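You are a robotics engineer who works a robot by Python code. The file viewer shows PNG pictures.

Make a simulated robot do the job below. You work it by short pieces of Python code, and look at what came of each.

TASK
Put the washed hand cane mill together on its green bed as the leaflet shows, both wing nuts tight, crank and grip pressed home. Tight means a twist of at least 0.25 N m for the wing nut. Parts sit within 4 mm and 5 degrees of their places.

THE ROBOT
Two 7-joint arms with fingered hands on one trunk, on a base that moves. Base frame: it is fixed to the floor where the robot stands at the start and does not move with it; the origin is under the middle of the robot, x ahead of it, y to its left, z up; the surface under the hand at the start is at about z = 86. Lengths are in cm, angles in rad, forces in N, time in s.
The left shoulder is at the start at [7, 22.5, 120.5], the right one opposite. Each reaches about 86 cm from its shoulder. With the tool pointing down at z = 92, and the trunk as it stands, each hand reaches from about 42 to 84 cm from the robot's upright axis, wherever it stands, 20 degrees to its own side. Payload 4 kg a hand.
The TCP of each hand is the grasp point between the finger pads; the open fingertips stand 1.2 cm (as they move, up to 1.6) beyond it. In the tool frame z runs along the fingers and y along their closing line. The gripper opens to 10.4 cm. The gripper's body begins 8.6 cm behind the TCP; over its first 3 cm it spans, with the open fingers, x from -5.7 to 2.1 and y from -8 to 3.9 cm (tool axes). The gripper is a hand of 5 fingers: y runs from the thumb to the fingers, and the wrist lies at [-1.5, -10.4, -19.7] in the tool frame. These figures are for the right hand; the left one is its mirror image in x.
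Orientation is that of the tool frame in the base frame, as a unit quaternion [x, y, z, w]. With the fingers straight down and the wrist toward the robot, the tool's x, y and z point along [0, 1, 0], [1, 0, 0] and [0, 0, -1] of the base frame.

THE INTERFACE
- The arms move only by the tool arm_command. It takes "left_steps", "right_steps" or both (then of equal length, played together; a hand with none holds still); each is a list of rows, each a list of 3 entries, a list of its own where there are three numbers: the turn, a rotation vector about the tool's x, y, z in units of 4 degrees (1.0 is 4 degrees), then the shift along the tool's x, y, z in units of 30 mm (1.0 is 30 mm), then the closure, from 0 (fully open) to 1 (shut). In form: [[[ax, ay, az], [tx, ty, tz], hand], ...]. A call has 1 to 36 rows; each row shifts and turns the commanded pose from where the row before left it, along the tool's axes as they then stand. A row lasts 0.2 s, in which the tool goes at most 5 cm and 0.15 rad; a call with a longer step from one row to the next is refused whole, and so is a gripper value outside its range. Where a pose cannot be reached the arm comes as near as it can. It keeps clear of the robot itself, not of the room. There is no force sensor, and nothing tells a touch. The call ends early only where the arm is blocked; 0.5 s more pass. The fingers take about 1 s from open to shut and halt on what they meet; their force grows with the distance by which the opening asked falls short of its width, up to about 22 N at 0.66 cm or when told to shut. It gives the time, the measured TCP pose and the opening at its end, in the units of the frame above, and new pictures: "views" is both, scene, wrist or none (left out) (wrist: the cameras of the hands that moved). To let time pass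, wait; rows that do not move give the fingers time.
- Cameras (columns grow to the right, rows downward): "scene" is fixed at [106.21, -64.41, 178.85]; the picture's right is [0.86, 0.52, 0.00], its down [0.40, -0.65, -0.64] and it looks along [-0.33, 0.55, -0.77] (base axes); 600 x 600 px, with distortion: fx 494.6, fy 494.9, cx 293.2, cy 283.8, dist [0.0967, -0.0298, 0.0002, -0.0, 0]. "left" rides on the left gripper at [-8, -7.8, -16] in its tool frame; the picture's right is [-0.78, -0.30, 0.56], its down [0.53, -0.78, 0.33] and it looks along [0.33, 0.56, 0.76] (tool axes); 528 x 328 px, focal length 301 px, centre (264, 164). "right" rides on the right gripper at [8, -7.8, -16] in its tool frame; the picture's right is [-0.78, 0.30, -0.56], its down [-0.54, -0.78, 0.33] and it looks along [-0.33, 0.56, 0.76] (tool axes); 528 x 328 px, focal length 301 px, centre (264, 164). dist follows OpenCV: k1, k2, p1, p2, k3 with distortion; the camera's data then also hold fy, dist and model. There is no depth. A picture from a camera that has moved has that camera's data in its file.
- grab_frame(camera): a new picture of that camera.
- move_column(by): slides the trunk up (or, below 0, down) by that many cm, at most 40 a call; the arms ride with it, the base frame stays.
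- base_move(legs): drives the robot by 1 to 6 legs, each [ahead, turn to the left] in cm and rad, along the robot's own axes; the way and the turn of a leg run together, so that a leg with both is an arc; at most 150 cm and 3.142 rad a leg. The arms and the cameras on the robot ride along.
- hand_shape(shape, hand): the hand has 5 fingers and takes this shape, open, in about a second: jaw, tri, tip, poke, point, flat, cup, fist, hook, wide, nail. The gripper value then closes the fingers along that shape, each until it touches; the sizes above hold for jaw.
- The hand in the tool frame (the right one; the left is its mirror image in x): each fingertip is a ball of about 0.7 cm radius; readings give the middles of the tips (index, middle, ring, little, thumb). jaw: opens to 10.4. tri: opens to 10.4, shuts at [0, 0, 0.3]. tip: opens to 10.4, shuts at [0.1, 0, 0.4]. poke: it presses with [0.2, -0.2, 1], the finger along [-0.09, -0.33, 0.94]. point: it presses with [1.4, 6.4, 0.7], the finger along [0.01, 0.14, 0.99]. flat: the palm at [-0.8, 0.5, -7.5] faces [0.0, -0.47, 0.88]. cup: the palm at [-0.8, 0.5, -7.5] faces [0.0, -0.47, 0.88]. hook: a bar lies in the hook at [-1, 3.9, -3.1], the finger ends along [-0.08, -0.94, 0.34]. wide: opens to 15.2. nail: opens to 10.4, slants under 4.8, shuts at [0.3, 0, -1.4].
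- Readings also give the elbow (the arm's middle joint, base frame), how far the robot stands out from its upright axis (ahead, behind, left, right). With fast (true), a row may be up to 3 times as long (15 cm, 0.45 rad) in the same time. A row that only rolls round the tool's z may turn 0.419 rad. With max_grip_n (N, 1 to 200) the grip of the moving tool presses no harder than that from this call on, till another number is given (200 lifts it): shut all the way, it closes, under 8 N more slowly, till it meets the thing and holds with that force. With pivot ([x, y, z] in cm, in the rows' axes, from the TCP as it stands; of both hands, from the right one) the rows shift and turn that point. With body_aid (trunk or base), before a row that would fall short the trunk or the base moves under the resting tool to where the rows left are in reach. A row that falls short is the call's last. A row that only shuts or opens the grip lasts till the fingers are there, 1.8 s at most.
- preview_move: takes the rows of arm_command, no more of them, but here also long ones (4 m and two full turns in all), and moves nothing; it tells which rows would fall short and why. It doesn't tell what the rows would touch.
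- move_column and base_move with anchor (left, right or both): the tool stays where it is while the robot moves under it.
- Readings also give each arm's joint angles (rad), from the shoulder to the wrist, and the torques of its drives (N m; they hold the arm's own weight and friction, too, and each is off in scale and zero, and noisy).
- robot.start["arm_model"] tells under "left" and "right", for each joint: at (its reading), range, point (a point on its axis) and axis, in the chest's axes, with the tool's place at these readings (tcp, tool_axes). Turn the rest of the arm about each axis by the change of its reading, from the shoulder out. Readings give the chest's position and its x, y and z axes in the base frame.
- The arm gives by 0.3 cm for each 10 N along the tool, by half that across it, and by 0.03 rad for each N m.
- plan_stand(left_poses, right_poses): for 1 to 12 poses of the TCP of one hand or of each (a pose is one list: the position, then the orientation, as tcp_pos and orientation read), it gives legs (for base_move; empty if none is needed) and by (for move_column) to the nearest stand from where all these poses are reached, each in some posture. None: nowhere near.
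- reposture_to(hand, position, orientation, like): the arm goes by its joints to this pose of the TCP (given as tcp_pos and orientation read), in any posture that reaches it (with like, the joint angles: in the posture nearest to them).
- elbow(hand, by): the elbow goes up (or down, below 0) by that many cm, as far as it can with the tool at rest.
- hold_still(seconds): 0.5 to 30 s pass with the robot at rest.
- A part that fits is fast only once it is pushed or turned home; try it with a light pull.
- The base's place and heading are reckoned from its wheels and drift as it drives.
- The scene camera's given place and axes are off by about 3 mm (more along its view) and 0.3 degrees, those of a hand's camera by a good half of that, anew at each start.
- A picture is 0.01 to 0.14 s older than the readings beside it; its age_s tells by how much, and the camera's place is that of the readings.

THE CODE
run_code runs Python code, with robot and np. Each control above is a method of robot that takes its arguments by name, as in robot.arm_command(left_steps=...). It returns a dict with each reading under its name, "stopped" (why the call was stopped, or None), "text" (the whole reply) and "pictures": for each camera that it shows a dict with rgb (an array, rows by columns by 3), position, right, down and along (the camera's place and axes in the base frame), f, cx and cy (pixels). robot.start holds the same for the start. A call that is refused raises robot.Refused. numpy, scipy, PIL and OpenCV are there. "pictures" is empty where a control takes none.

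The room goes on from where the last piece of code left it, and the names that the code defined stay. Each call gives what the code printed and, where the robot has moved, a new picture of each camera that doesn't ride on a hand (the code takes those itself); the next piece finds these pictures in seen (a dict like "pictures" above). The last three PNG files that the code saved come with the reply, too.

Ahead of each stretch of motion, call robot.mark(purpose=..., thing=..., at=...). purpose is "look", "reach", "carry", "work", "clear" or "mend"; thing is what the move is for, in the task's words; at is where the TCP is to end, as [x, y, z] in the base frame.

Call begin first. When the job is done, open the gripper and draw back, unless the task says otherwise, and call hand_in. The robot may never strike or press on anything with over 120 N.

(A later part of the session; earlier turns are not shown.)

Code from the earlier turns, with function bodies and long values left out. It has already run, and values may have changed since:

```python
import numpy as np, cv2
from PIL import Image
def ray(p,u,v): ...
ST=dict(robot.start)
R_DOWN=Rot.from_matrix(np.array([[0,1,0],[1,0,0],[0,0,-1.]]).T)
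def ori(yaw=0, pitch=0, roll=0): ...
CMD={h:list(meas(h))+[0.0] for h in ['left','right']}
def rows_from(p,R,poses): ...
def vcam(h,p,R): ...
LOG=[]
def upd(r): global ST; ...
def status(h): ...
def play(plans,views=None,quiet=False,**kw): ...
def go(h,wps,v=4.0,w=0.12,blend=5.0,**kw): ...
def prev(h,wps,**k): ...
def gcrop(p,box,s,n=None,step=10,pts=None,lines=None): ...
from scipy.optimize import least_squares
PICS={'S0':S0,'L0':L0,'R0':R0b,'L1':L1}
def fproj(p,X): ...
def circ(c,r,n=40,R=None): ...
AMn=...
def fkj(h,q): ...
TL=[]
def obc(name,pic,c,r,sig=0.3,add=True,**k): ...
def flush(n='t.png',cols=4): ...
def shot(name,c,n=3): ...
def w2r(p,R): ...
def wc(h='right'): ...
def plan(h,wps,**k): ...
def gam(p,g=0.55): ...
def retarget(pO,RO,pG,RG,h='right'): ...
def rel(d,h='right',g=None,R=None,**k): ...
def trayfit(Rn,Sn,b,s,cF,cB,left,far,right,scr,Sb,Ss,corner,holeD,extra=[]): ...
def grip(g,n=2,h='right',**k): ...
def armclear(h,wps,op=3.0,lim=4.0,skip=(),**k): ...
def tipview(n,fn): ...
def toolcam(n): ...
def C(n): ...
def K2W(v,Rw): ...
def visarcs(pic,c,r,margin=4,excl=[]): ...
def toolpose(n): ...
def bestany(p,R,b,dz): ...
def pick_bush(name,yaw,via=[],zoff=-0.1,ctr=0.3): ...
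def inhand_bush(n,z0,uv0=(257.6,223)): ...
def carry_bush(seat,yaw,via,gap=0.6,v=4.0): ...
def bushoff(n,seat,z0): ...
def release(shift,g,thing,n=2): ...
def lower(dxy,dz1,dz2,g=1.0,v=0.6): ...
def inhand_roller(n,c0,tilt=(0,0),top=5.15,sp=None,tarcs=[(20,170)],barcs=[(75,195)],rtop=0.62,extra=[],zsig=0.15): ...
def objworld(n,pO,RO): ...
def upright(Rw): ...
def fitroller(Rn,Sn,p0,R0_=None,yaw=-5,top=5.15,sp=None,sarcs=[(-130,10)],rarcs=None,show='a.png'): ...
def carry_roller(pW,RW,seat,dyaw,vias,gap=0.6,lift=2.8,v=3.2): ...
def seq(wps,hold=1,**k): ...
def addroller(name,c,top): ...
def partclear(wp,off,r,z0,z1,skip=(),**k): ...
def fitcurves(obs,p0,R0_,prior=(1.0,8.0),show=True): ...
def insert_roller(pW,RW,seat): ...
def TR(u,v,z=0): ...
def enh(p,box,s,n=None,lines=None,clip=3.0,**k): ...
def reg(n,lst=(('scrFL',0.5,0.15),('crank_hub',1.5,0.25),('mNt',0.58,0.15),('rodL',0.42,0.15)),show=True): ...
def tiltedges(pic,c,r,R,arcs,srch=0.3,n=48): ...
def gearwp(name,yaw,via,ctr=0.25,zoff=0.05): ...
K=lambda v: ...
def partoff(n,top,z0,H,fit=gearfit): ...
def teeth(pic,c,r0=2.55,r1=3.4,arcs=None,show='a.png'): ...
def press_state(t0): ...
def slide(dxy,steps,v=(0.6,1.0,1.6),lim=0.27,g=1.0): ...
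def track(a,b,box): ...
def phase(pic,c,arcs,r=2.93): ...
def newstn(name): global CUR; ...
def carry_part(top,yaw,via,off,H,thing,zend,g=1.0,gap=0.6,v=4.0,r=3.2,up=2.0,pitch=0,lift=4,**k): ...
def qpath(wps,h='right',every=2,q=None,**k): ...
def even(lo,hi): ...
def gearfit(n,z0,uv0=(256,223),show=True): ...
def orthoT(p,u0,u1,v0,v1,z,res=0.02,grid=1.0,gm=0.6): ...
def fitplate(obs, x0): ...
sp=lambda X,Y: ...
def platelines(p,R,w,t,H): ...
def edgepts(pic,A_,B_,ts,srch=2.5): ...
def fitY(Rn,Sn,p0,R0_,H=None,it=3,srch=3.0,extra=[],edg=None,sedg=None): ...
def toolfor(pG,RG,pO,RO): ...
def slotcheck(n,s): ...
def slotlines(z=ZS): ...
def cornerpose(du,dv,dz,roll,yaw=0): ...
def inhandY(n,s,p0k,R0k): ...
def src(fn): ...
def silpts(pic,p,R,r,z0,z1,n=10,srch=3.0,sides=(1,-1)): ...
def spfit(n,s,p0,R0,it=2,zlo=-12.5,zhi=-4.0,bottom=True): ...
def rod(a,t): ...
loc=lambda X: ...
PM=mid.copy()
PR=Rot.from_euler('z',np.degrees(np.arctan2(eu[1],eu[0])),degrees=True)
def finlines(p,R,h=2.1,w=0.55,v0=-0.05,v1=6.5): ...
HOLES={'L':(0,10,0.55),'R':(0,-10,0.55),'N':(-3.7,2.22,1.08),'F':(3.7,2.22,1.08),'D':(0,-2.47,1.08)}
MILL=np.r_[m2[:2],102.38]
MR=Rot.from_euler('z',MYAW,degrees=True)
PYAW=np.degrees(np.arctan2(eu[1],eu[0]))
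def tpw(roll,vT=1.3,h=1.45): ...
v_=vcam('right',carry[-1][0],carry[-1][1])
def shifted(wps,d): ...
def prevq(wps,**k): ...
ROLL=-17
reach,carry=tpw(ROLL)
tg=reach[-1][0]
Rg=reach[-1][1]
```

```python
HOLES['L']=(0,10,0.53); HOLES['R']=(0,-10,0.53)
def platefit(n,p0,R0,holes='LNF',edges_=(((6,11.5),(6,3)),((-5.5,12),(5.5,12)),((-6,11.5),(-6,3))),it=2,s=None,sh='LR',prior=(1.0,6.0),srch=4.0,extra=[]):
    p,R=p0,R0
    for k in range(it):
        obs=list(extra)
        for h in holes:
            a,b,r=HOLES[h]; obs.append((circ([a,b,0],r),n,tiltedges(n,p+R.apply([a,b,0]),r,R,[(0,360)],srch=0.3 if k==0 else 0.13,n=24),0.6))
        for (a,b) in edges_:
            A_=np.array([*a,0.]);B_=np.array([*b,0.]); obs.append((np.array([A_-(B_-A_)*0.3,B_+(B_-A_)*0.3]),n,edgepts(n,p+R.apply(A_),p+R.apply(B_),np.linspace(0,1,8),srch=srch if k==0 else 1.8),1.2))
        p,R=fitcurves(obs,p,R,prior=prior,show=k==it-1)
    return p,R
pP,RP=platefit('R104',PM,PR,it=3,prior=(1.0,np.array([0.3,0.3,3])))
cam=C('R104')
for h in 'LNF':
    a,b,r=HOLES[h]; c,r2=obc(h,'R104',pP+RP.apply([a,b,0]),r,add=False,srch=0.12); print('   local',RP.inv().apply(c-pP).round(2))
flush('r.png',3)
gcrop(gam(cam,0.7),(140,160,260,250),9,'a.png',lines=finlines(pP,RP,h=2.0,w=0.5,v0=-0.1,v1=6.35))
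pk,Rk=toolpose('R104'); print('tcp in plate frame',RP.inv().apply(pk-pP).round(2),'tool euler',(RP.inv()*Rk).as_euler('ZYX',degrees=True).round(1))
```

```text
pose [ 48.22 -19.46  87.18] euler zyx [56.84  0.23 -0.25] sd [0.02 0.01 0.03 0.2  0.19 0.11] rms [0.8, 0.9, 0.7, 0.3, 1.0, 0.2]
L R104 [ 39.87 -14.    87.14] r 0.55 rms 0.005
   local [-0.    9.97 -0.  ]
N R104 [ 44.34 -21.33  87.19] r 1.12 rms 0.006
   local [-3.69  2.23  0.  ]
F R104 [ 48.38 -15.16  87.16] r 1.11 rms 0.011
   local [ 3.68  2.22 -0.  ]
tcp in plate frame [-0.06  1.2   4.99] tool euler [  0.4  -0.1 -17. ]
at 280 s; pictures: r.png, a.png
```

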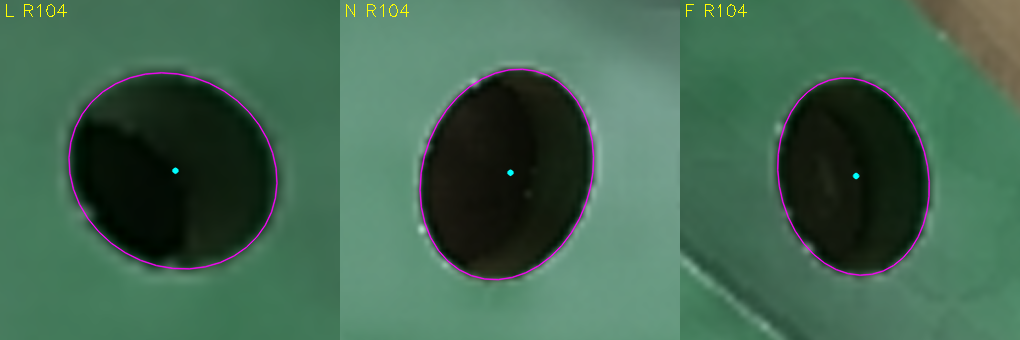

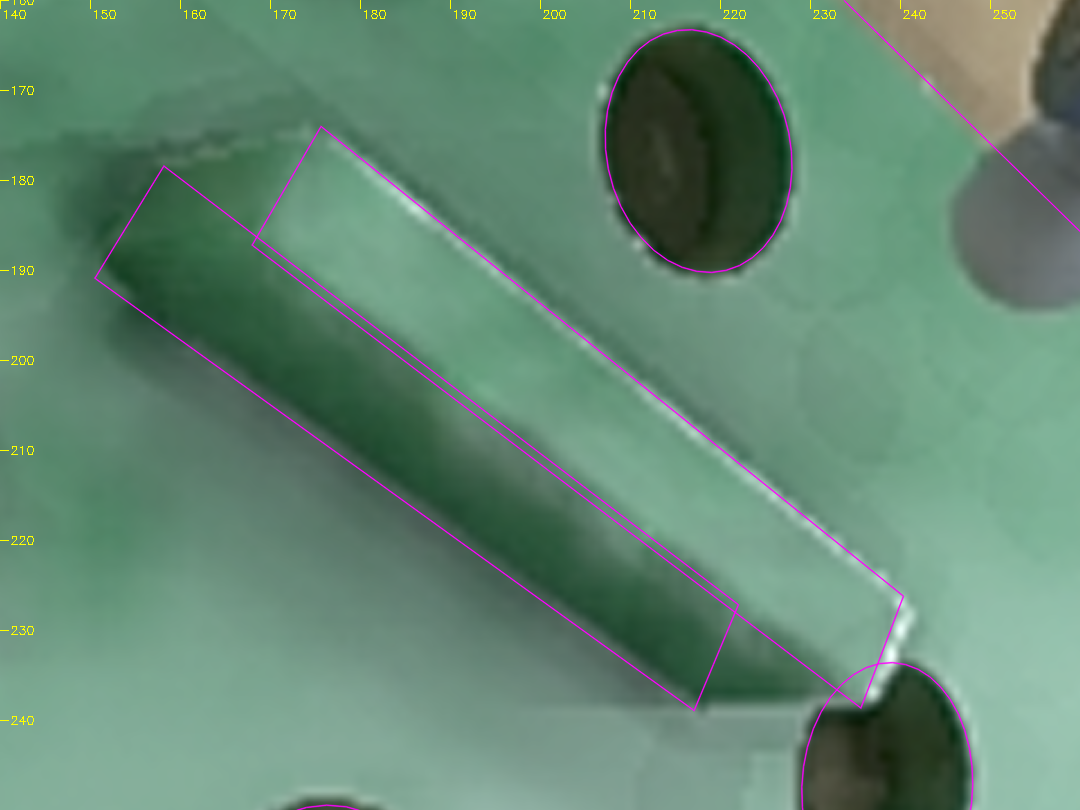

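```python
HOLES.update(L=(0,10,0.55),R=(0,-10,0.55),N=(-3.69,2.23,1.11),F=(3.69,2.23,1.11),D=(0,-2.47,1.11))
pc,Rc_=wc(); tg=pc+RP.apply([0.05,0.05,0])-[0,0,3.5]
go('right',[(tg,Rc_,0.72)],v=1.3)
tq0=np.array(ST['right_joint torques'])
grip(1.0,2,max_grip_n=200)
print(ST['right_fingertips'],ST['right_joint torques'],tq0)
shot('R105','right'); pP2,RP2=platefit('R105',pP,RP,it=2,holes='L',prior=(1.0,np.array([1,1,3])))
pk,Rk=toolpose('R105'); print('tcp in plate frame',RP2.inv().apply(pk-pP2).round(2),'tool euler',(RP2.inv()*Rk).as_euler('ZYX',degrees=True).round(1))
gcrop(gam(C('R105'),0.7),(100,100,340,300),4.5,'a.png',lines=finlines(pP2,RP2,h=2.05,w=0.5,v0=-0.15,v1=6.35),step=20)
```

```text
t=281.6 right tcp [ 47.54 -18.61  88.69] err [ 0.19 -0.2   0.09] rot err [-0.3 -0.2  0.4] w 2.97
t=283.5 right tcp [ 47.69 -18.56  88.84] err [ 0.34 -0.15  0.24] rot err [ 0.  -0.3  0.1] w 0.06
[[1.1, 0.86, 0.5], [-0.49, 0.79, 0.39], [-2.46, -0.68, -6.19], [-3.58, -0.78, -6.74], [0.15, -1.07, 0.28]] [3.97, 7.55, 2.14, 2.74, 0.09, -0.01, -0.04] [ 6.5   7.41  4.24  3.4  -0.32  0.27  0.02]
pose [ 48.22 -19.44  87.04] euler zyx [ 5.708e+01  8.000e-02 -4.000e-02] sd [0.03 0.03 0.12 0.64 0.5  0.21] rms [0.2, 0.2, 0.2, 0.1]
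tcp in plate frame [0.18 1.17 1.73] tool euler [  0.   -0.2 -17.3]
at 283 s; pictures: scene, a.png
```

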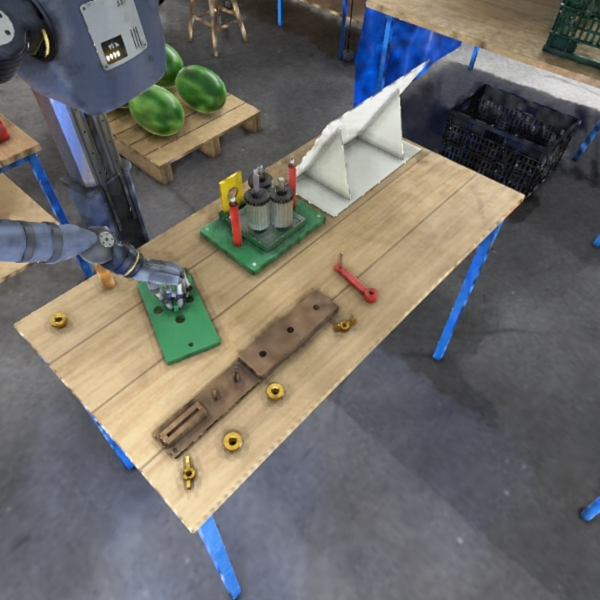

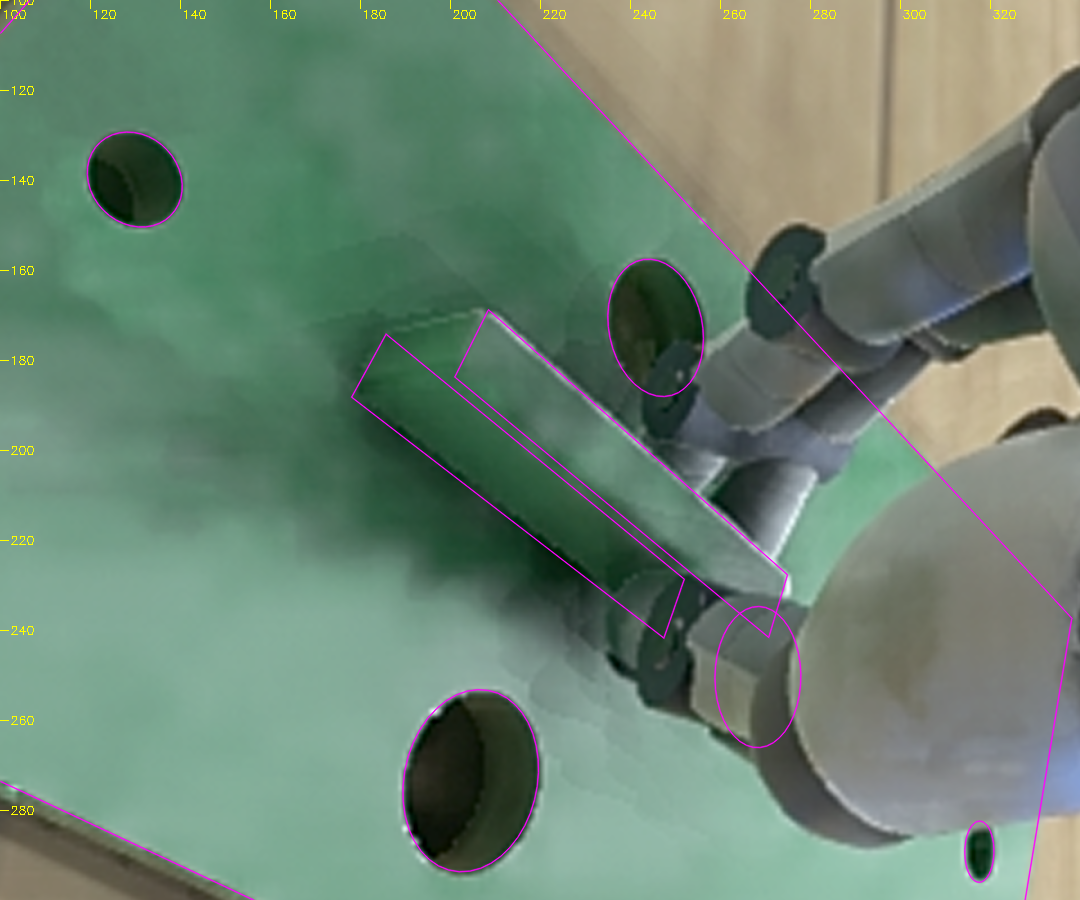

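```python
k='R105_t'; pk,Rk=toolpose('R105'); pO=Rk.inv().apply(pP2-pk); RO=Rk.inv()*RP2
pO,RO=platefit(k,pO,RO,holes='LNR')
robot.mark(purpose='carry',thing='top plate',at=[float(x) for x in MILL+MR.apply([0,1.2,1.6])])
pc,Rc_=wc(); go('right',[(pc+[0,0,3],Rc_,1.0)],v=1.2)
print(ST['right_fingertips'],ST['right_joint torques'],tq0)
shot('R106','right'); shot('S106','scene')
gcrop(gam(C('R106_t'),0.7),(0,0,400,328),2.8,'a.png',lines=finlines(pO,RO,h=2.05,w=0.5,v0=-0.15,v1=6.35),step=20)
```

```text
pose [-0.22 -0.61 -1.96] euler zyx [ 0.06  0.55 17.31] sd [0.01 0.01 0.02 0.09 0.23 0.08] rms [0.2, 0.5, 0.8, 0.2, 0.2, 0.2]
t=284.6 right tcp [ 47.56 -18.65  91.69] err [ 0.21 -0.24  0.09] rot err [-0.2  0.2  0.4] w 0.14
[[0.96, 0.86, 0.53], [-0.99, 0.78, 0.37], [-2.49, -0.55, -6.58], [-3.69, -0.54, -7.12], [0.15, -1.07, 0.28]] [8.75, 6.37, 6.6, 5.13, -1.02, 0.59, 0.03] [ 6.5   7.41  4.24  3.4  -0.32  0.27  0.02]
at 285 s; pictures: scene, a.png
```

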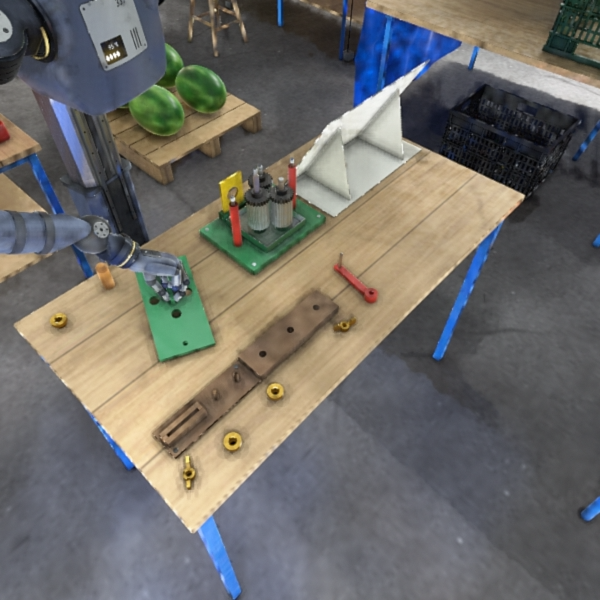

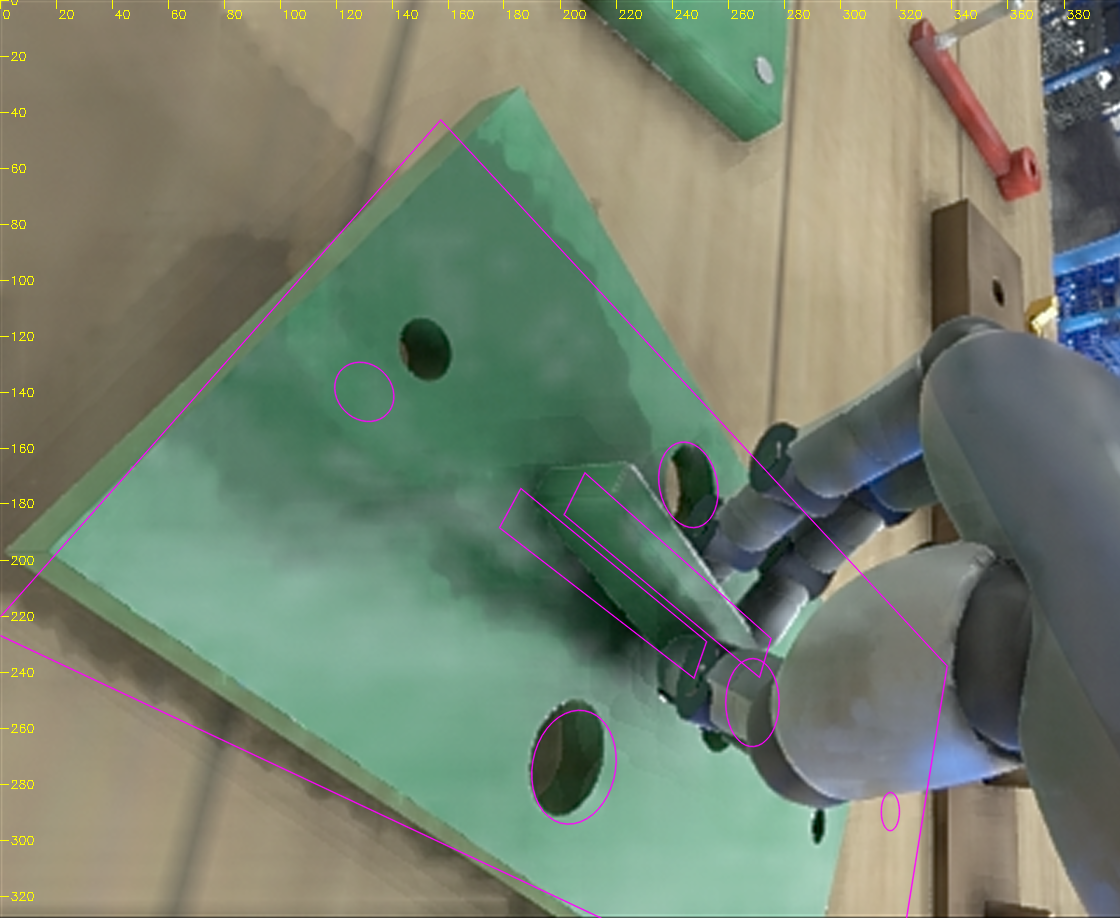

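```python
k='R106_t'
obs=[(np.array([0,10,0.]),k,(152,124.5),1),(np.array([-3.69,2.23,0.]),k,(202.5,270.5),1),(np.array([0,-10,0.]),k,(292,294.5),1),(np.array([6,12,0.]),k,(185.5,31),1),(np.array([-6,12,0.]),k,(18,197),1)]
pO6,RO6=fitcurves(obs,pO,RO,prior=(2.0,20.0)); pO6,RO6=platefit(k,pO6,RO6,holes='LN',srch=2.0)
pk,Rk=toolpose('R106'); print('world',(pk+Rk.apply(pO6)).round(2),(Rk*RO6).as_euler('ZYX',degrees=True).round(1))
for n_,(p_,R_) in (('R105',(pO,RO)),('R106',(pO6,RO6))):
    print(n_,[R_.inv().apply(R_DOWN.apply(t_)-p_).round(2).tolist() for t_ in PICS[n_]['tips'][[0,1,4]]])
print('corners z',[(pk+Rk.apply(pO6+RO6.apply(c_)))[2].round(2) for c_ in ([6,-12,-1.2],[-6,-12,-1.2])])
def jt(F=np.array([0,0,1.])):
    q=np.array(ST['right_joint angles']); A_=np.array(ST['chest axes']); p_,R_,J,P_=fkj('right',q); return J[:3].T@(A_@F)/100
print('Nm per N',jt().round(3)); print('dtq',(np.array(ST['right_joint torques'])-tq0).round(2))
import re
for t_ in LOG[-14:]:
    m=re.search(r'right[^\n]*torques[^\[]*\[([^\]]*)\]',t_); print(m.group(1) if m else t_[:300])
```

```text
pose [-0.32 -0.34 -2.34] euler zyx [-2.99  3.41 28.1 ] sd [0.05 0.03 0.07 0.37 0.63 0.27] rms [0.4, 0.6, 0.3, 0.1, 0.2]
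pose [-0.35 -0.35 -2.26] euler zyx [-3.22  3.34 27.8 ] sd [0.02 0.02 0.02 0.3  0.23 0.19] rms [0.2, 0.5, 0.1, 0.4, 0.3]
world [ 47.87 -19.64  89.6 ] [53.2  2.4 10.7]
R105 [[1.07, 2.07, 0.9], [1.0, 0.58, 1.47], [-0.86, 1.22, 1.37]]
R106 [[1.04, 2.05, 0.94], [1.06, 0.4, 2.0], [-0.86, 1.3, 1.49]]
corners z [np.float64(85.95), np.float64(86.44)]
Nm per N [ 0.273  0.003  0.254  0.237 -0.057  0.033 -0.002]
dtq [ 2.25 -1.04  2.36  1.73 -0.7   0.32  0.01]
12.67, -3.54, 6.9, 2.72, -0.85, 0.1, -0.03
12.39, -4.36, 6.7, 2.27, -1.0, 0.27, -0.02
8.57, -3.41, 3.55, 1.41, -0.05, -0.04, -0.08
10.21, -6.14, 5.3, 4.18, -0.82, 0.23, -0.02
11.56, 7.16, 6.57, 2.37, -0.58, 0.3, 0.02
12.21, 6.61, 6.25, 2.53, -0.53, 0.35, -0.01
10.42, 0.48, 5.33, 2.78, -0.89, 0.43, -0.02
10.91, -0.36, 5.31, 2.85, -0.81, 0.23, 0.04
8.38, 0.24, 4.67, 3.97, -0.72, 0.39, 0.0
9.18, 0.38, 4.73, 4.39, -0.78, 0.23, 0.0
6.72, 6.58, 4.14, 3.29, -0.28, 0.26, 0.0
6.5, 7.41, 4.24, 3.4, -0.32, 0.27, 0.02
3.97, 7.55, 2.14, 2.74, 0.09, -0.01, -0.04
8.75, 6.37, 6.6, 5.13, -1.02, 0.59, 0.03
at 285 s; pictures: none, as the robot has not moved
```

```python
pc,Rc_=wc()
robot.mark(purpose='mend',thing='top plate',at=[float(x) for x in pc-[0,0,2.8]])
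go('right',[(pc-[0,0,2.75],Rc_,1.0)],v=0.9)
pc,Rc_=wc(); c=w2r(pc,Rc_); play({'right':[(c[0],c[1],0.7)]*2})
print(ST['right_grip_width'])
tg=PM+PR.apply([0,0.4,0]); tg[2]=91.0
go('right',[(pc+[0,0,2.0],Rc_,0.55),(tg,ori(PYAW-1.5,0,0),0.0)],v=1.5,w=0.08,blend=1)
r=robot.hand_shape(shape='wide',hand='right'); upd(r); CMD['right'][2]=0.0
print(ST['right_fingertips'],ST['right_grip_width'],status('right'))
shot('R107','right'); shot('S107','scene')
gcrop(gam(C('R107'),0.7),(0,0,528,328),2,'a.png',lines=finlines(PM,PR,h=2.0,w=0.5),step=None)
gcrop(gam(C('S107'),0.8),(100,230,240,370),7,'b.png',step=None)
```

```text
t=285.6 right tcp [ 47.64 -18.52  89.15] err [ 0.29 -0.11  0.3 ] rot err [-0.3 -0.3  0.5] w 0.12
t=287.3 right tcp [ 47.45 -18.49  89.12] err [ 0.1  -0.08  0.27] rot err [-0.4 -0.3  0.2] w 3.26
3.26
t=289.0 right tcp [ 48.26 -19.2   91.14] err [ 0.14 -0.23  0.14] rot err [0.3 0.  0.3] w 9.72
[[0.67, 8.2, -1.36], [-1.09, 8.2, -1.26], [-2.89, 7.68, -1.32], [-4.78, 6.86, -2.82], [0.12, -8.43, -1.51]] 15.08 right tcp [ 48.22 -19.19  91.14] err [ 0.1  -0.22  0.14] rot err [ 0.2 -0.1  0.3] w 15.08
at 290 s; pictures: scene, a.png, b.png
```

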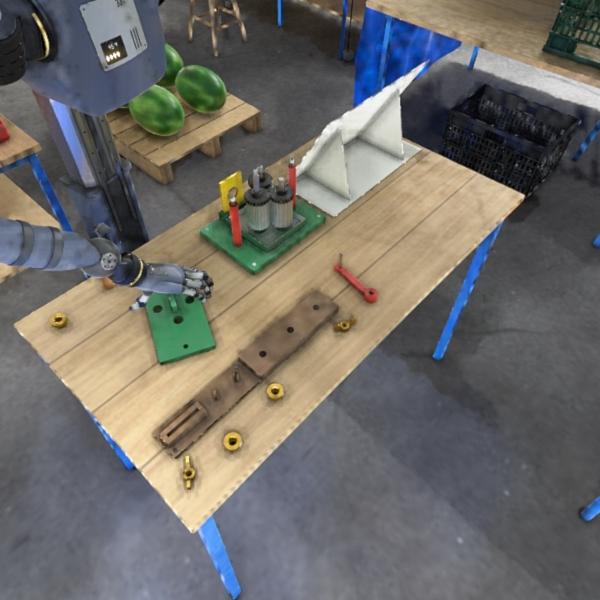

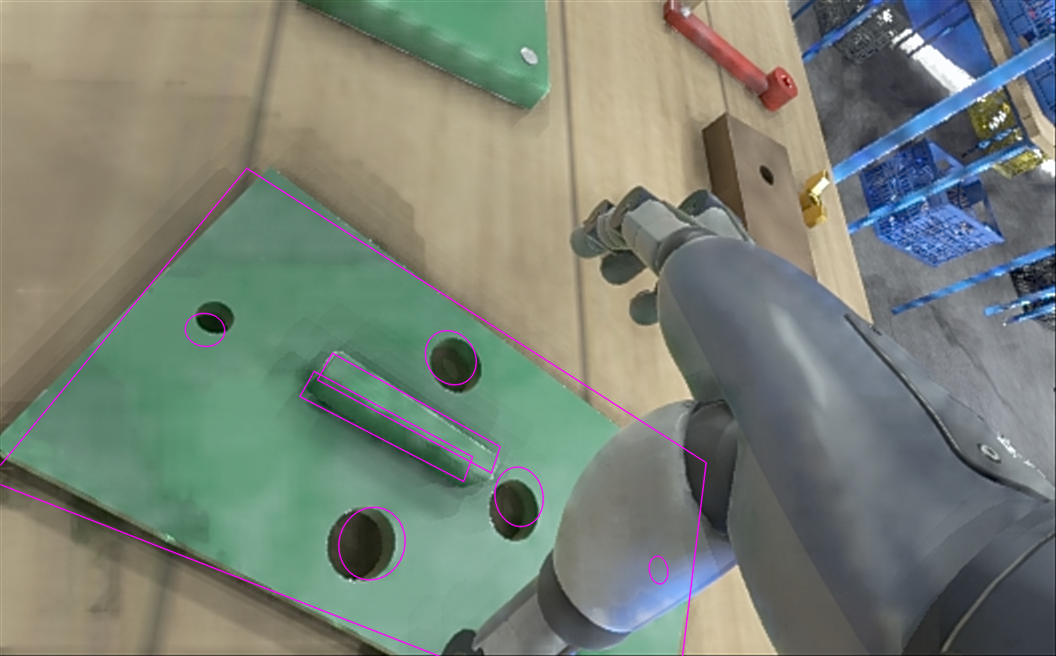

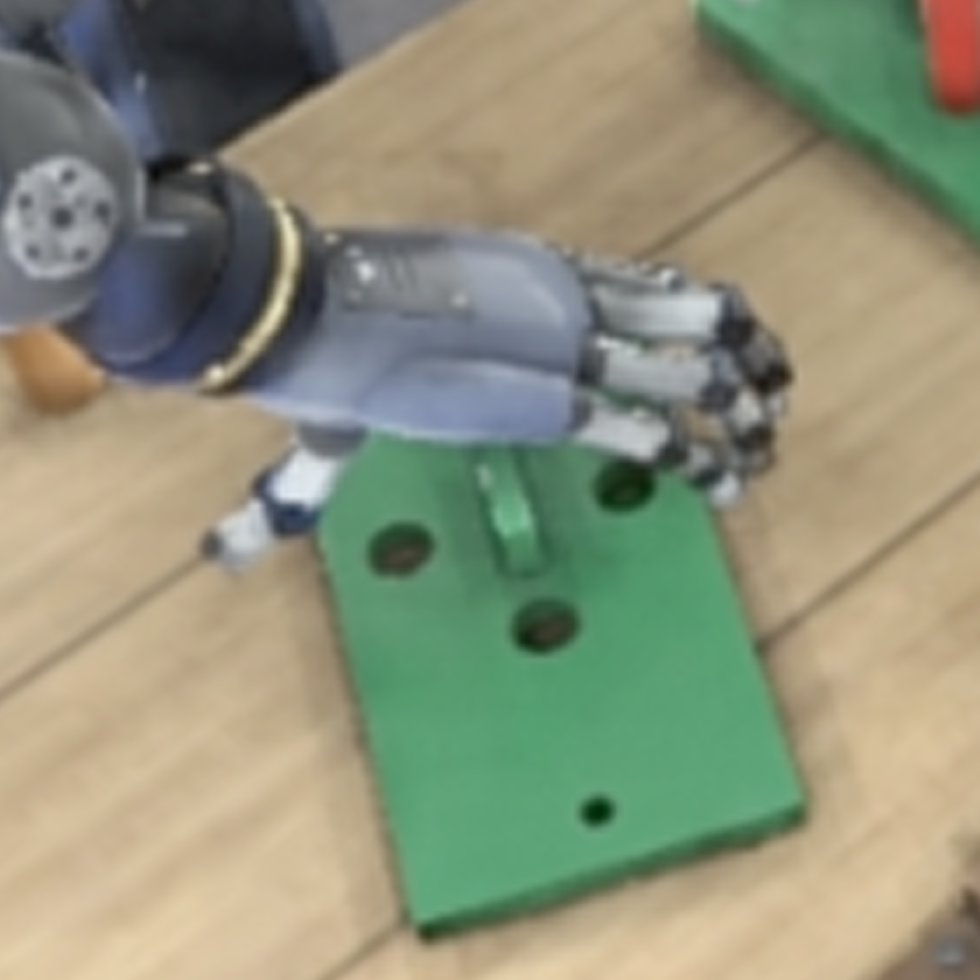

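```python
k='R107'
obs=[(np.array([0,10,0.]),k,(107.5,158.5),1),(np.array([-3.69,2.23,0.]),k,(180.5,272),1),(np.array([3.69,2.23,0.]),k,(228,182),1),(np.array([0,-2.47,0.]),k,(257,255),1)]
pP,RP=fitcurves(obs,PM,PR,prior=(2.0,np.array([.3,.3,10]))); pP,RP=platefit(k,pP,RP,holes='LNFD',srch=2.0,prior=(1.0,np.array([.3,.3,3])))
pk,Rk=toolpose(k); print('tcp in plate frame',RP.inv().apply(pk-pP).round(2),'tool euler',(RP.inv()*Rk).as_euler('ZYX',degrees=True).round(1))
def onplane(n,u,v,pk,Rw,x):
    o,d=ray(C(n),u,v); o=Rw.inv().apply(o-pk); d=Rw.inv().apply(d); return (o+d*(x-o[0])/d[0]).round(2)
Rw=Rk*R_DOWN
for nm,(a,b),x in (('thumb tip',(232,546),0.1),('IP',(291,503),0.1),('MCP',(332,432),0.2),('mid PIP',(735,322),-1.1),('mid DIP',(768,368),-1.1),('ring PIP',(718,388),-2.9),('ring DIP',(755,440),-2.9),('ring MCP',(592,355),-2.9)):
    print(nm,onplane('S107',100+a/7,230+b/7,pk,Rw,x))
for n_ in ('R74','R104','R105'): print(n_,PICS[n_]['tips'][4])
print('IP',onplane('R107',229,324,pk,Rw,0.9))
```

```text
pose [ 47.99 -19.65  87.16] euler zyx [ 5.2e+01 -2.0e-02  1.0e-02] sd [0.06 0.04 0.14 0.3  0.29 0.4 ] rms [0.2, 0.3, 0.3, 0.1]
pose [ 48.01 -19.63  87.13] euler zyx [5.214e+01 1.100e-01 4.000e-02] sd [0.01 0.01 0.02 0.21 0.18 0.08] rms [0.2, 0.5, 0.4, 0.3, 0.1, 0.2, 0.5]
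tcp in plate frame [0.29 0.36 3.94] tool euler [ 3.7 -0.2  0.1]
thumb tip [ 0.1  -8.41 -1.27]
IP [ 0.1  -6.36 -2.32]
MCP [ 0.2  -4.54 -4.74]
mid PIP [-1.1   7.79 -5.29]
mid DIP [-1.1   8.52 -2.7 ]
ring PIP [-2.9   6.57 -4.67]
ring DIP [-2.9   7.35 -1.69]
ring MCP [-2.9   3.14 -7.94]
R74 [-0.04 -2.65  0.31]
R104 [ 0.   -2.75  0.34]
R105 [ 0.15 -1.07  0.28]
IP [ 0.9  -6.21 -2.32]
at 290 s; pictures: none, as the robot has not moved
```

```python
def intool(n,u,v,x):
    o,d=ray(C(n+'_t'),u,v); o=R_DOWN.inv().apply(o); d=R_DOWN.inv().apply(d); return (o+d*(x-o[0])/d[0]).round(2)
TL.clear()
for n in ('R105','R104','R101'):
    TL.append(gcrop(gam(C(n+'_t'),0.6),(215,140,315,300),5,None,pts=R_DOWN.apply(PICS[n]['tips'][[0,1,4]])))
flush('a.png',3)
print(LOG[-1][:1500]); print(len(LOG))
```

```text
clock: 289.0
left_tcp_pos: [52.49, 51.76, 134.02]
left_orientation: [0.54, 0.822, 0.106, 0.149]
left_grip_width: 10.35
left_shape: jaw
left_fingertips: [[-0.59, 5.8, 0.32], [1.07, 5.97, 0.36], [2.75, 5.96, 0.04], [4.33, 5.68, -1.92], [-0.08, -5.86, 0.16]]
left_joint angles: [1.239, 2.115, -0.976, 2.347, 1.243, -0.88, 0.977]
left_joint torques: [-0.6, 4.35, 5.77, -1.87, -0.54, 0.63, 0.02]
left_elbow: [5.78, 56.03, 145.27]
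right_tcp_pos: [48.26, -19.2, 91.14]
right_orientation: [0.292, 0.956, 0.002, -0.001]
right_grip_width: 9.72
right_shape: tri
right_fingertips: [[0.9, 5.82, 0.36], [-0.8, 5.88, 0.38], [-2.5, -0.75, -5.55], [-3.54, -0.86, -6.17], [-0.03, -5.86, 0.2]]
right_joint angles: [1.19, 1.175, -2.169, 1.99, 0.426, -0.204, 0.588]
right_joint torques: [7.74, 3.66, 4.79, 2.4, -0.16, 0.55, 0.05]
right_elbow: [33.08, -47.74, 132.53]
right joints allow a turn about the tool's z of: [2.269, -0.175]
trunk travel left (down, up): [-88.7, 5.3]
robot x, y, heading: [13.07, 4.41, -0.004]
stands out: [45.6, 27.0, 58.7, 59.9]
chest position: [13.23, 4.37, 139.06]
chest axes: [[1.0, -0.0024, -0.0003], [0.0024, 1.0, -0.0001], [0.0003, 0.0001, 1.0]]
130
at 290 s; pictures: a.png
```

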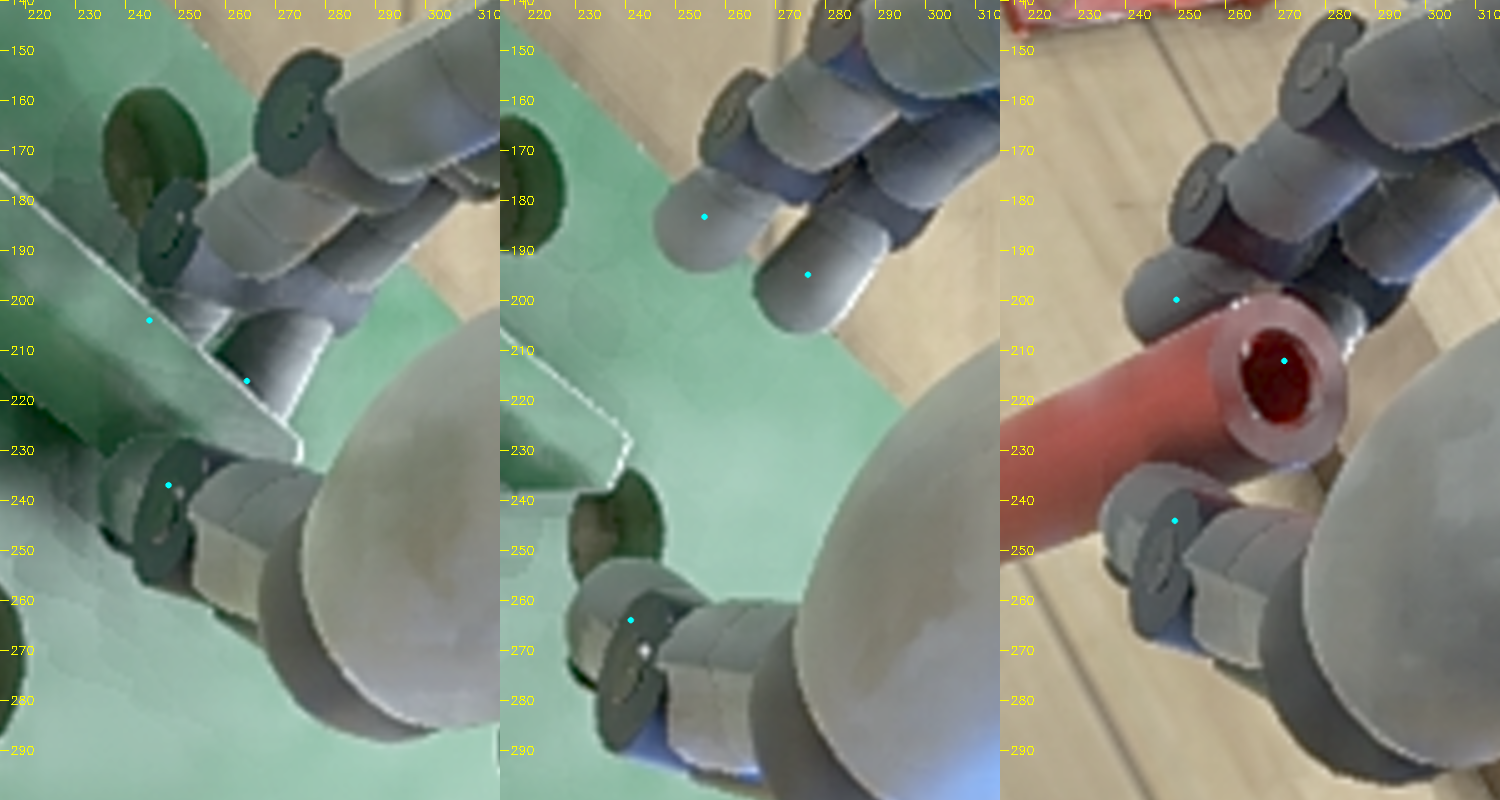

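```python
for n,ip,dip in (('R105',(248,243),(248.5,186)),('R104',(241.5,272),(261,163)),('R101',(247.5,252),(255.5,178))):
    t_=PICS[n]['tips']; print(n,'thumb',t_[4],[intool(n,*ip,t_[4,0]+d).tolist() for d in (0.7,0.9)],'index',t_[0],[intool(n,*dip,t_[0,0]+d).tolist() for d in (0.7,)])
import ast
def parse(t):
    d={}
    for l in t.split('\n'):
        if ': [' in l:
            a,b=l.split(': ',1)
            try: d[a]=np.array(ast.literal_eval(b))
            except Exception: pass
    return d
def regs(q,A_):
    m=AMn['right'];R=np.eye(3);t=np.zeros(3);P_=[];Ax=[];Rs=[]
    for i in range(7):
        P_.append(R@m['pt'][i]+t);Ax.append(R@m['ax'][i]);Ri=rod(m['ax'][i],q[i]-m['at'][i]);t=t+R@(m['pt'][i]-Ri@m['pt'][i]);R=R@Ri;Rs.append(R)
    up=A_@np.array([0,0,1.]); Y=np.zeros((7,21))
    for j in range(7):
        for l in range(j,7): Y[j,3*l:3*l+3]=np.cross(up,Ax[j])@Rs[l]
    return Y
D=[parse(t) for t in LOG]; D=[d for d in D if 'right_joint torques' in d]
Q_=np.array([d['right_joint angles'] for d in D]); T_=np.array([d['right_joint torques'] for d in D]); Ys=np.array([regs(d['right_joint angles'],d['chest axes']) for d in D])
sc_=np.array([.6,.6,.45,.4,.1,.1,.05])
def fres(x): return (((Ys@x[:21])*(1+x[21:28])+x[28:35]-T_)/sc_).ravel()
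r=least_squares(lambda x:np.r_[fres(x),x[:21]/30,x[21:28]/0.05,x[28:35]/(0.5*sc_)],np.zeros(35),loss='cauchy',f_scale=1.0); GX=r.x
RES=-fres(GX).reshape(-1,7)*sc_; print('mad',np.median(np.abs(RES),0).round(2),GX[21:].round(2))
def force(d=None):
    d=d or ST; q=np.array(d['right_joint angles']); A_=np.array(d['chest axes']); e=(np.array(d['right_joint torques'])-GX[28:35])/(1+GX[21:28])-regs(q,A_)@GX[:21]
    p_,R_,J,P_=fkj('right',q); Jw=J[:3].T@A_/100; jz=Jw[:,2]/sc_; fz=(jz@(e/sc_))/(jz@jz); F=np.linalg.lstsq(Jw/sc_[:,None],e/sc_,rcond=None)[0]
    return round(float(fz),1),F.round(1),e.round(2)
for d in D[-22:]: print(d['right_tcp_pos'],*force(d))
```

```text
R105 thumb [ 0.15 -1.07  0.28] [[0.85, -2.05, -1.33], [1.05, -2.21, -1.74]] index [1.1  0.86 0.5 ] [[1.8, 1.47, -0.67]]
R104 thumb [ 0.   -2.75  0.34] [[0.7, -3.65, -1.43], [0.9, -3.76, -1.82]] index [0.93 2.6  0.4 ] [[1.63, 3.38, -0.82]]
R101 thumb [-0.06 -1.46  0.21] [[0.64, -2.48, -1.22], [0.84, -2.62, -1.61]] index [0.9  1.26 0.37] [[1.6, 2.18, -0.79]]
mad [0.42 0.34 0.27 0.24 0.11 0.08 0.04] [-0.03  0.05 -0.    0.01  0.01 -0.02 -0.    0.04  0.32  0.31 -0.51  0.
 -0.02  0.  ]
[40.76 14.23 99.13] 0.1 [-0.3  0.1  0.4] [ 0.07 -0.36 -0.03  0.08  0.02  0.03 -0.02]
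[40.74 14.29 97.9 ] -5.5 [ 0.3  0.5 -6. ] [-0.74  1.99  0.04 -1.56  0.65 -0.03 -0.02]
[40.7  14.37 97.71] -0.3 [-0.3 -0.1  0.2] [ 0.52 -0.01 -0.2   0.06  0.08 -0.04 -0.01]
[ 69.4  -31.68  98.31] -0.4 [-1.2 -0.3  0.9] [-0.48  0.39 -0.05  0.28 -0.06 -0.19  0.07]
[ 69.32 -31.63  98.4 ] 0.7 [-0.2  0.   0.8] [ 0.48 -0.21  0.3   0.16 -0.03  0.01  0.03]
[ 52.59  24.4  115.98] -0.3 [-0.5 -0.8  0.6] [-0.03  0.53  0.08  0.4   0.04 -0.09 -0.04]
[ 52.63  24.27 113.87] 0.2 [ 0.6  0.5 -0.6] [-0.16 -0.12 -0.06 -0.28 -0.09  0.07 -0.03]
[52.68 24.36 99.46] -8.1 [ 1.1  0.4 -9.2] [-2.28  2.81 -1.75 -2.68  0.82 -0.3  -0.09]
[52.73 24.15 99.33] -0.5 [-0.3 -0.2 -0.1] [-0.6   0.21  0.01  0.06  0.05 -0.02 -0.03]
[ 70.31 -26.59  98.37] -0.5 [-0.7 -0.2  0.3] [-0.41  0.14 -0.15  0.17 -0.01 -0.12  0.01]
[ 70.28 -26.45  98.41] -0.4 [-0.9  0.1  0.5] [ 0.26 -0.35 -0.47  0.31  0.04 -0.07 -0.02]
[ 48.69   4.73 115.83] -0.0 [ 0.4  0.6 -0.8] [-0.39  0.48 -0.23 -0.04 -0.03  0.12 -0.03]
[ 48.44   5.03 114.04] -0.4 [ 0.2 -0.  -0.5] [ 0.33 -0.28 -0.19 -0.28  0.05 -0.08  0.03]
[48.36  4.9  99.51] -1.1 [ 0.5  1.1 -2.4] [-0.87 -0.08 -0.23 -0.53  0.12  0.14 -0.01]
[48.45  4.89 99.51] -0.5 [-0.1 -0.1 -0.4] [-0.03  0.07 -0.16 -0.12  0.06 -0.03 -0.01]
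[ 47.59 -18.57  97.1 ] -0.7 [ 0.2  0.1 -0.9] [ 0.53 -0.36 -0.09 -0.17  0.14 -0.06 -0.  ]
[ 47.54 -18.61  88.69] -0.1 [-0.3 -0.1  0.3] [ 0.15  0.2   0.18 -0.02  0.09  0.02  0.02]
[ 47.69 -18.56  88.84] -6.9 [-2.5 -1.7 -3. ] [-2.44  0.3  -1.93 -0.67  0.5  -0.26 -0.04]
[ 47.56 -18.65  91.69] 8.9 [1.7 1.  6.5] [ 2.59 -0.52  2.41  1.65 -0.6   0.28  0.03]
[ 47.64 -18.52  89.15] 5.9 [1.7 1.4 2.9] [ 1.65 -1.22  1.93  1.18 -0.29  0.14  0.02]
[ 47.45 -18.49  89.12] -0.5 [-0.7 -0.3  0.4] [-0.04  0.01 -0.09  0.14  0.11 -0.    0.01]
[ 48.26 -19.2   91.14] -0.9 [ 0.4  0.1 -1.2] [-0.32 -0.35  0.19  0.12 -0.1  -0.19  0.04]
at 290 s; pictures: none, as the robot has not moved
```

```python
ROLL=-20
r=robot.hand_shape(shape='tip',hand='right'); upd(r); CMD['right'][2]=0.0; print(ST['right_fingertips'])
yawP=RP.as_euler('ZYX',degrees=True)[0]; Rg=ori(yawP-0.3,0,ROLL)
err=pk-wc()[0]; print('err',err.round(2))
tg=pP+RP.apply([0,0.25,1.08])-Rg.apply([0.08,0,0.38])-err
robot.mark(purpose='mend',thing='top plate',at=[float(x) for x in tg])
go('right',[(tg+[0,0,1.6],Rg,0.6),(tg,Rg,0.74)],v=1.0,w=0.08,blend=0.7)
print(ST['right_fingertips'],force())
shot('R108','right'); k='R108'
pP,RP=platefit(k,pP,RP,holes='LN',srch=3.0,prior=(1.0,np.array([.3,.3,3])))
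pk,Rk=toolpose(k); print('tcp in plate frame',RP.inv().apply(pk-pP).round(2),'tool euler',(RP.inv()*Rk).as_euler('ZYX',degrees=True).round(1))
print([RP.inv().apply(pk+(Rk*R_DOWN).apply(t_)-pP).round(2).tolist() for t_ in PICS[k]['tips'][[0,4]]])
gcrop(gam(C(k),0.7),(100,100,340,300),4.5,'a.png',lines=finlines(pP,RP,h=2.05,w=0.5,v0=-0.15,v1=6.35),step=20)
```

```text
[[-0.03, 5.87, 0.2], [-0.92, -0.25, -4.38], [-2.49, -0.7, -5.02], [-3.7, -0.82, -5.63], [0.22, -5.98, 0.13]]
err [ 0.04 -0.05  0.07]
t=293.0 right tcp [ 48.22 -19.41  88.65] err [ 0.24 -0.18  0.12] rot err [-0.1 -0.   0.3] w 3.02
[[0.06, 1.62, 0.14], [-0.79, -0.37, -4.77], [-2.54, -0.71, -5.58], [-3.57, -0.78, -6.25], [-0.02, -1.99, 0.22]] (0.1, array([-0.5, -0.3,  0.8]), array([ 0.31,  0.1 ,  0.31,  0.17,  0.12,  0.03, -0.07]))
pose [ 47.99 -19.65  87.23] euler zyx [ 5.209e+01  2.500e-01 -4.000e-02] sd [0.01 0.01 0.03 0.18 0.25 0.13] rms [0.2, 0.5, 0.1, 0.5, 0.7]
tcp in plate frame [0.   0.31 1.48] tool euler [  0.1  -0.2 -20. ]
[[1.62, 0.32, 1.33], [-1.99, 0.21, 1.27]]
at 293 s; pictures: scene, a.png
```

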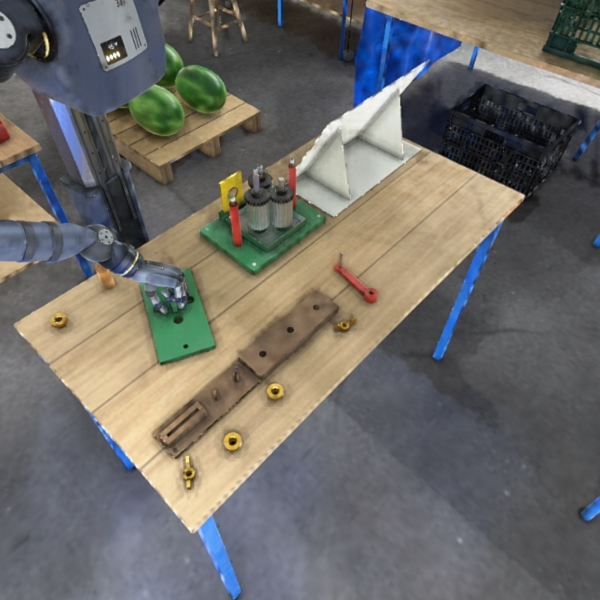

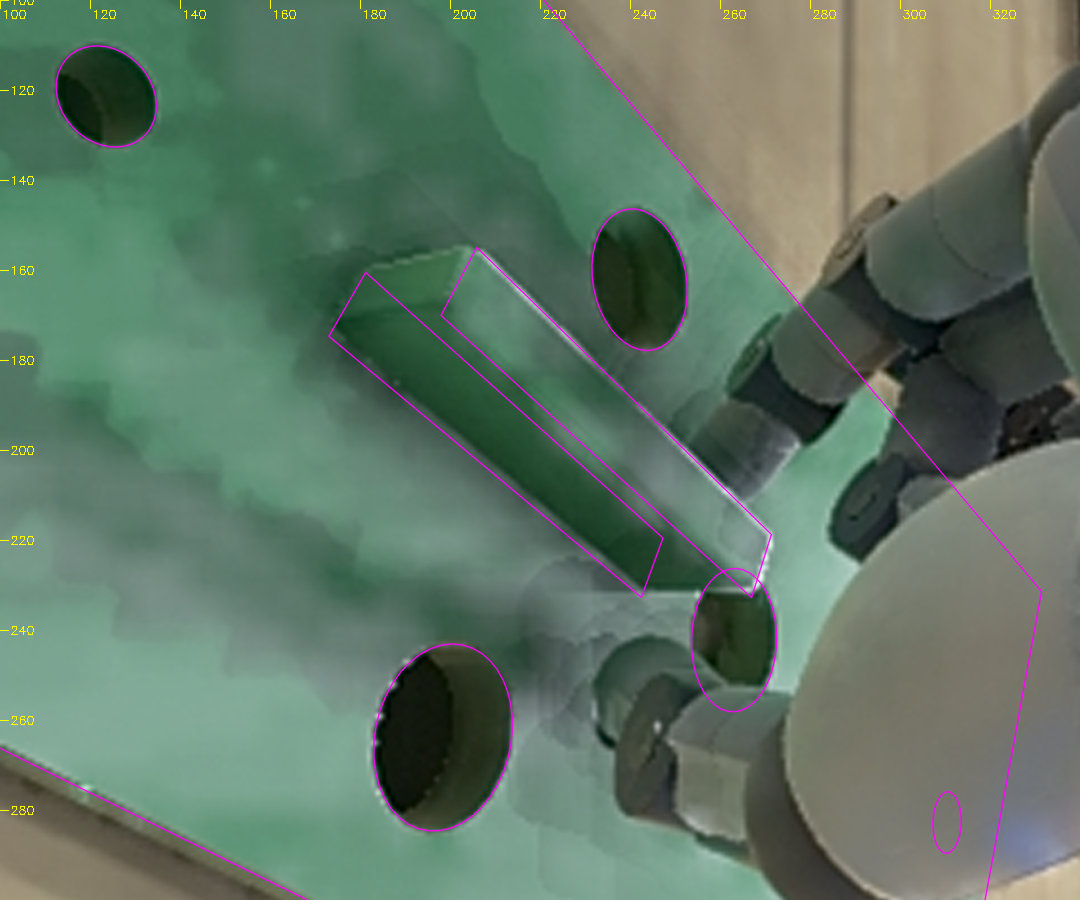

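```python
grip(1.0,2); print(ST['right_fingertips'],force())
k='R109'; shot(k,'right'); pP,RP=platefit(k,pP,RP,holes='LN',srch=3.0,prior=(1.0,np.array([.5,.5,3])))
pk,Rk=toolpose(k); pO=Rk.inv().apply(pP-pk); RO=Rk.inv()*RP
def tipsin(k,p_,R_): print('tips in plate',[R_.inv().apply(R_DOWN.apply(t_)-p_).round(2).tolist() for t_ in PICS[k]['tips'][[0,4]]])
tipsin(k,pO,RO)
gcrop(gam(C(k+'_t'),0.7),(180,140,340,300),5,'a.png',lines=finlines(pO,RO,h=2.05,w=0.5,v0=-0.12,v1=6.35),step=20,pts=R_DOWN.apply(PICS[k]['tips'][[0,4]]))
```

```text
t=294.7 right tcp [ 48.21 -19.38  88.58] err [ 0.23 -0.15  0.05] rot err [0.  0.  0.4] w 0.39
[[0.04, 0.84, 0.4], [-0.81, -0.32, -5.17], [-2.5, -0.73, -5.94], [-3.59, -0.79, -6.66], [-0.02, -0.84, 0.32]] (-1.6, array([-0.8, -0.6, -0.4]), array([-0.77,  0.05, -0.11, -0.12,  0.17, -0.12,  0.01]))
pose [ 48.1  -19.66  87.11] euler zyx [52.04  0.07 -0.27] sd [0.01 0.01 0.03 0.19 0.32 0.14] rms [0.3, 0.4, 0.2, 0.7, 0.4]
tips in plate [[0.91, 0.15, 1.06], [-0.77, 0.12, 1.15]]
at 295 s; pictures: scene, a.png
```

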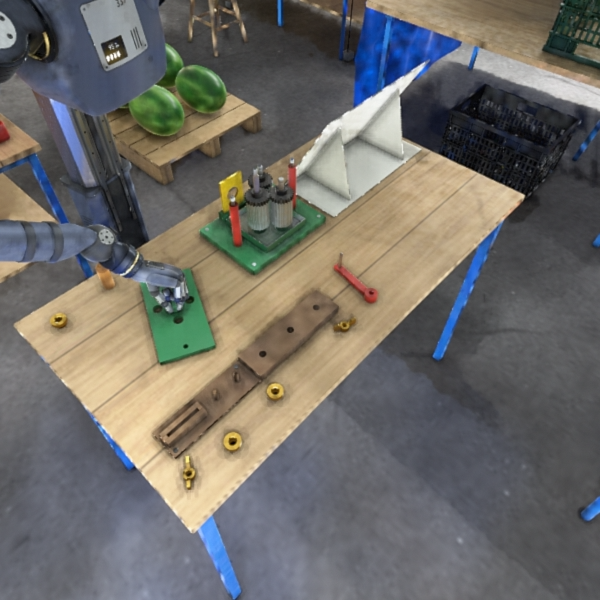

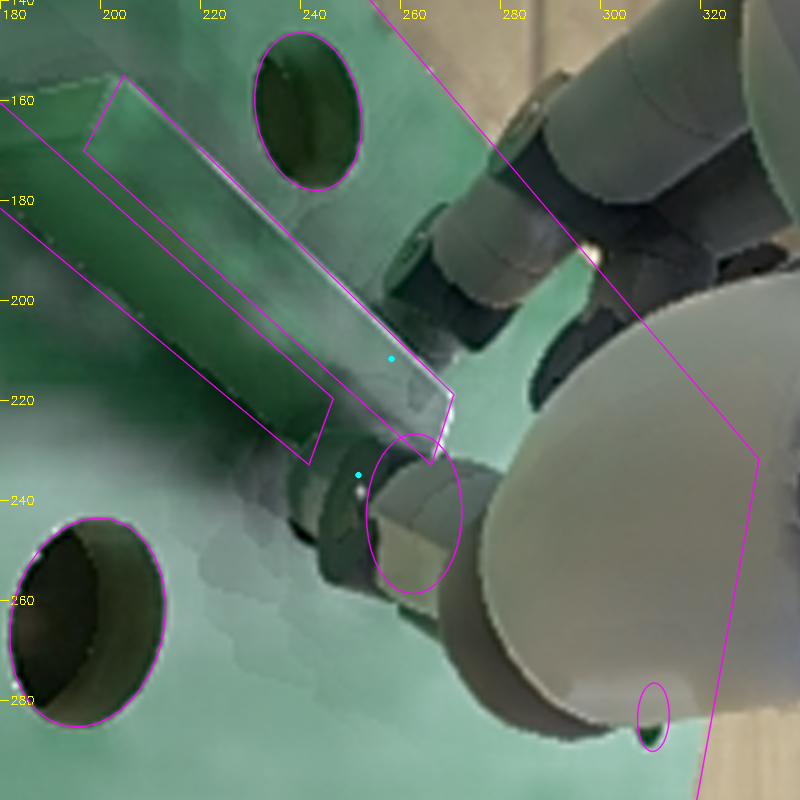

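```python
robot.mark(purpose='carry',thing='top plate',at=[float(x) for x in MILL+MR.apply([0,0.25,1.6])])
pc,Rc_=wc(); go('right',[(pc+[0,0,2.5],Rc_,1.0)],v=0.9)
print(ST['right_fingertips'],force())
k='R110'; shot(k,'right'); shot('S110','scene')
pO1,RO1=platefit(k+'_t',pO,RO,holes='LN',srch=6.0,it=3); tipsin(k,pO1,RO1)
pk,Rk=toolpose(k); print('world',(pk+Rk.apply(pO1)).round(2),(Rk*RO1).as_euler('ZYX',degrees=True).round(1))
gcrop(gam(C(k+'_t'),0.7),(0,0,400,328),2.8,'a.png',lines=finlines(pO1,RO1,h=2.05,w=0.5,v0=-0.12,v1=6.35),step=20)
```

```text
t=296.0 right tcp [ 48.18 -19.41  91.03] err [ 0.2  -0.18  0.  ] rot err [-0.   0.2  0.3] w 0.23
[[0.18, 0.86, 0.41], [-0.86, -0.17, -5.9], [-2.53, -0.54, -6.45], [-3.71, -0.48, -7.05], [0.15, -1.05, 0.26]] (9.1, array([1.9, 1.4, 6.2]), array([ 3.37, -0.61,  2.62,  1.65, -0.59,  0.27, -0.04]))
pose [-0.17  0.33 -1.56] euler zyx [ 1.03  2.61 20.41] sd [0.02 0.02 0.03 0.34 0.27 0.18] rms [0.3, 0.5, 0.1, 0.4, 0.3]
tips in plate [[0.98, 0.26, 1.17], [-0.94, 0.28, 1.23]]
world [ 47.79 -19.81  89.56] [52.2  2.8  0.4]
at 296 s; pictures: scene, a.png
```

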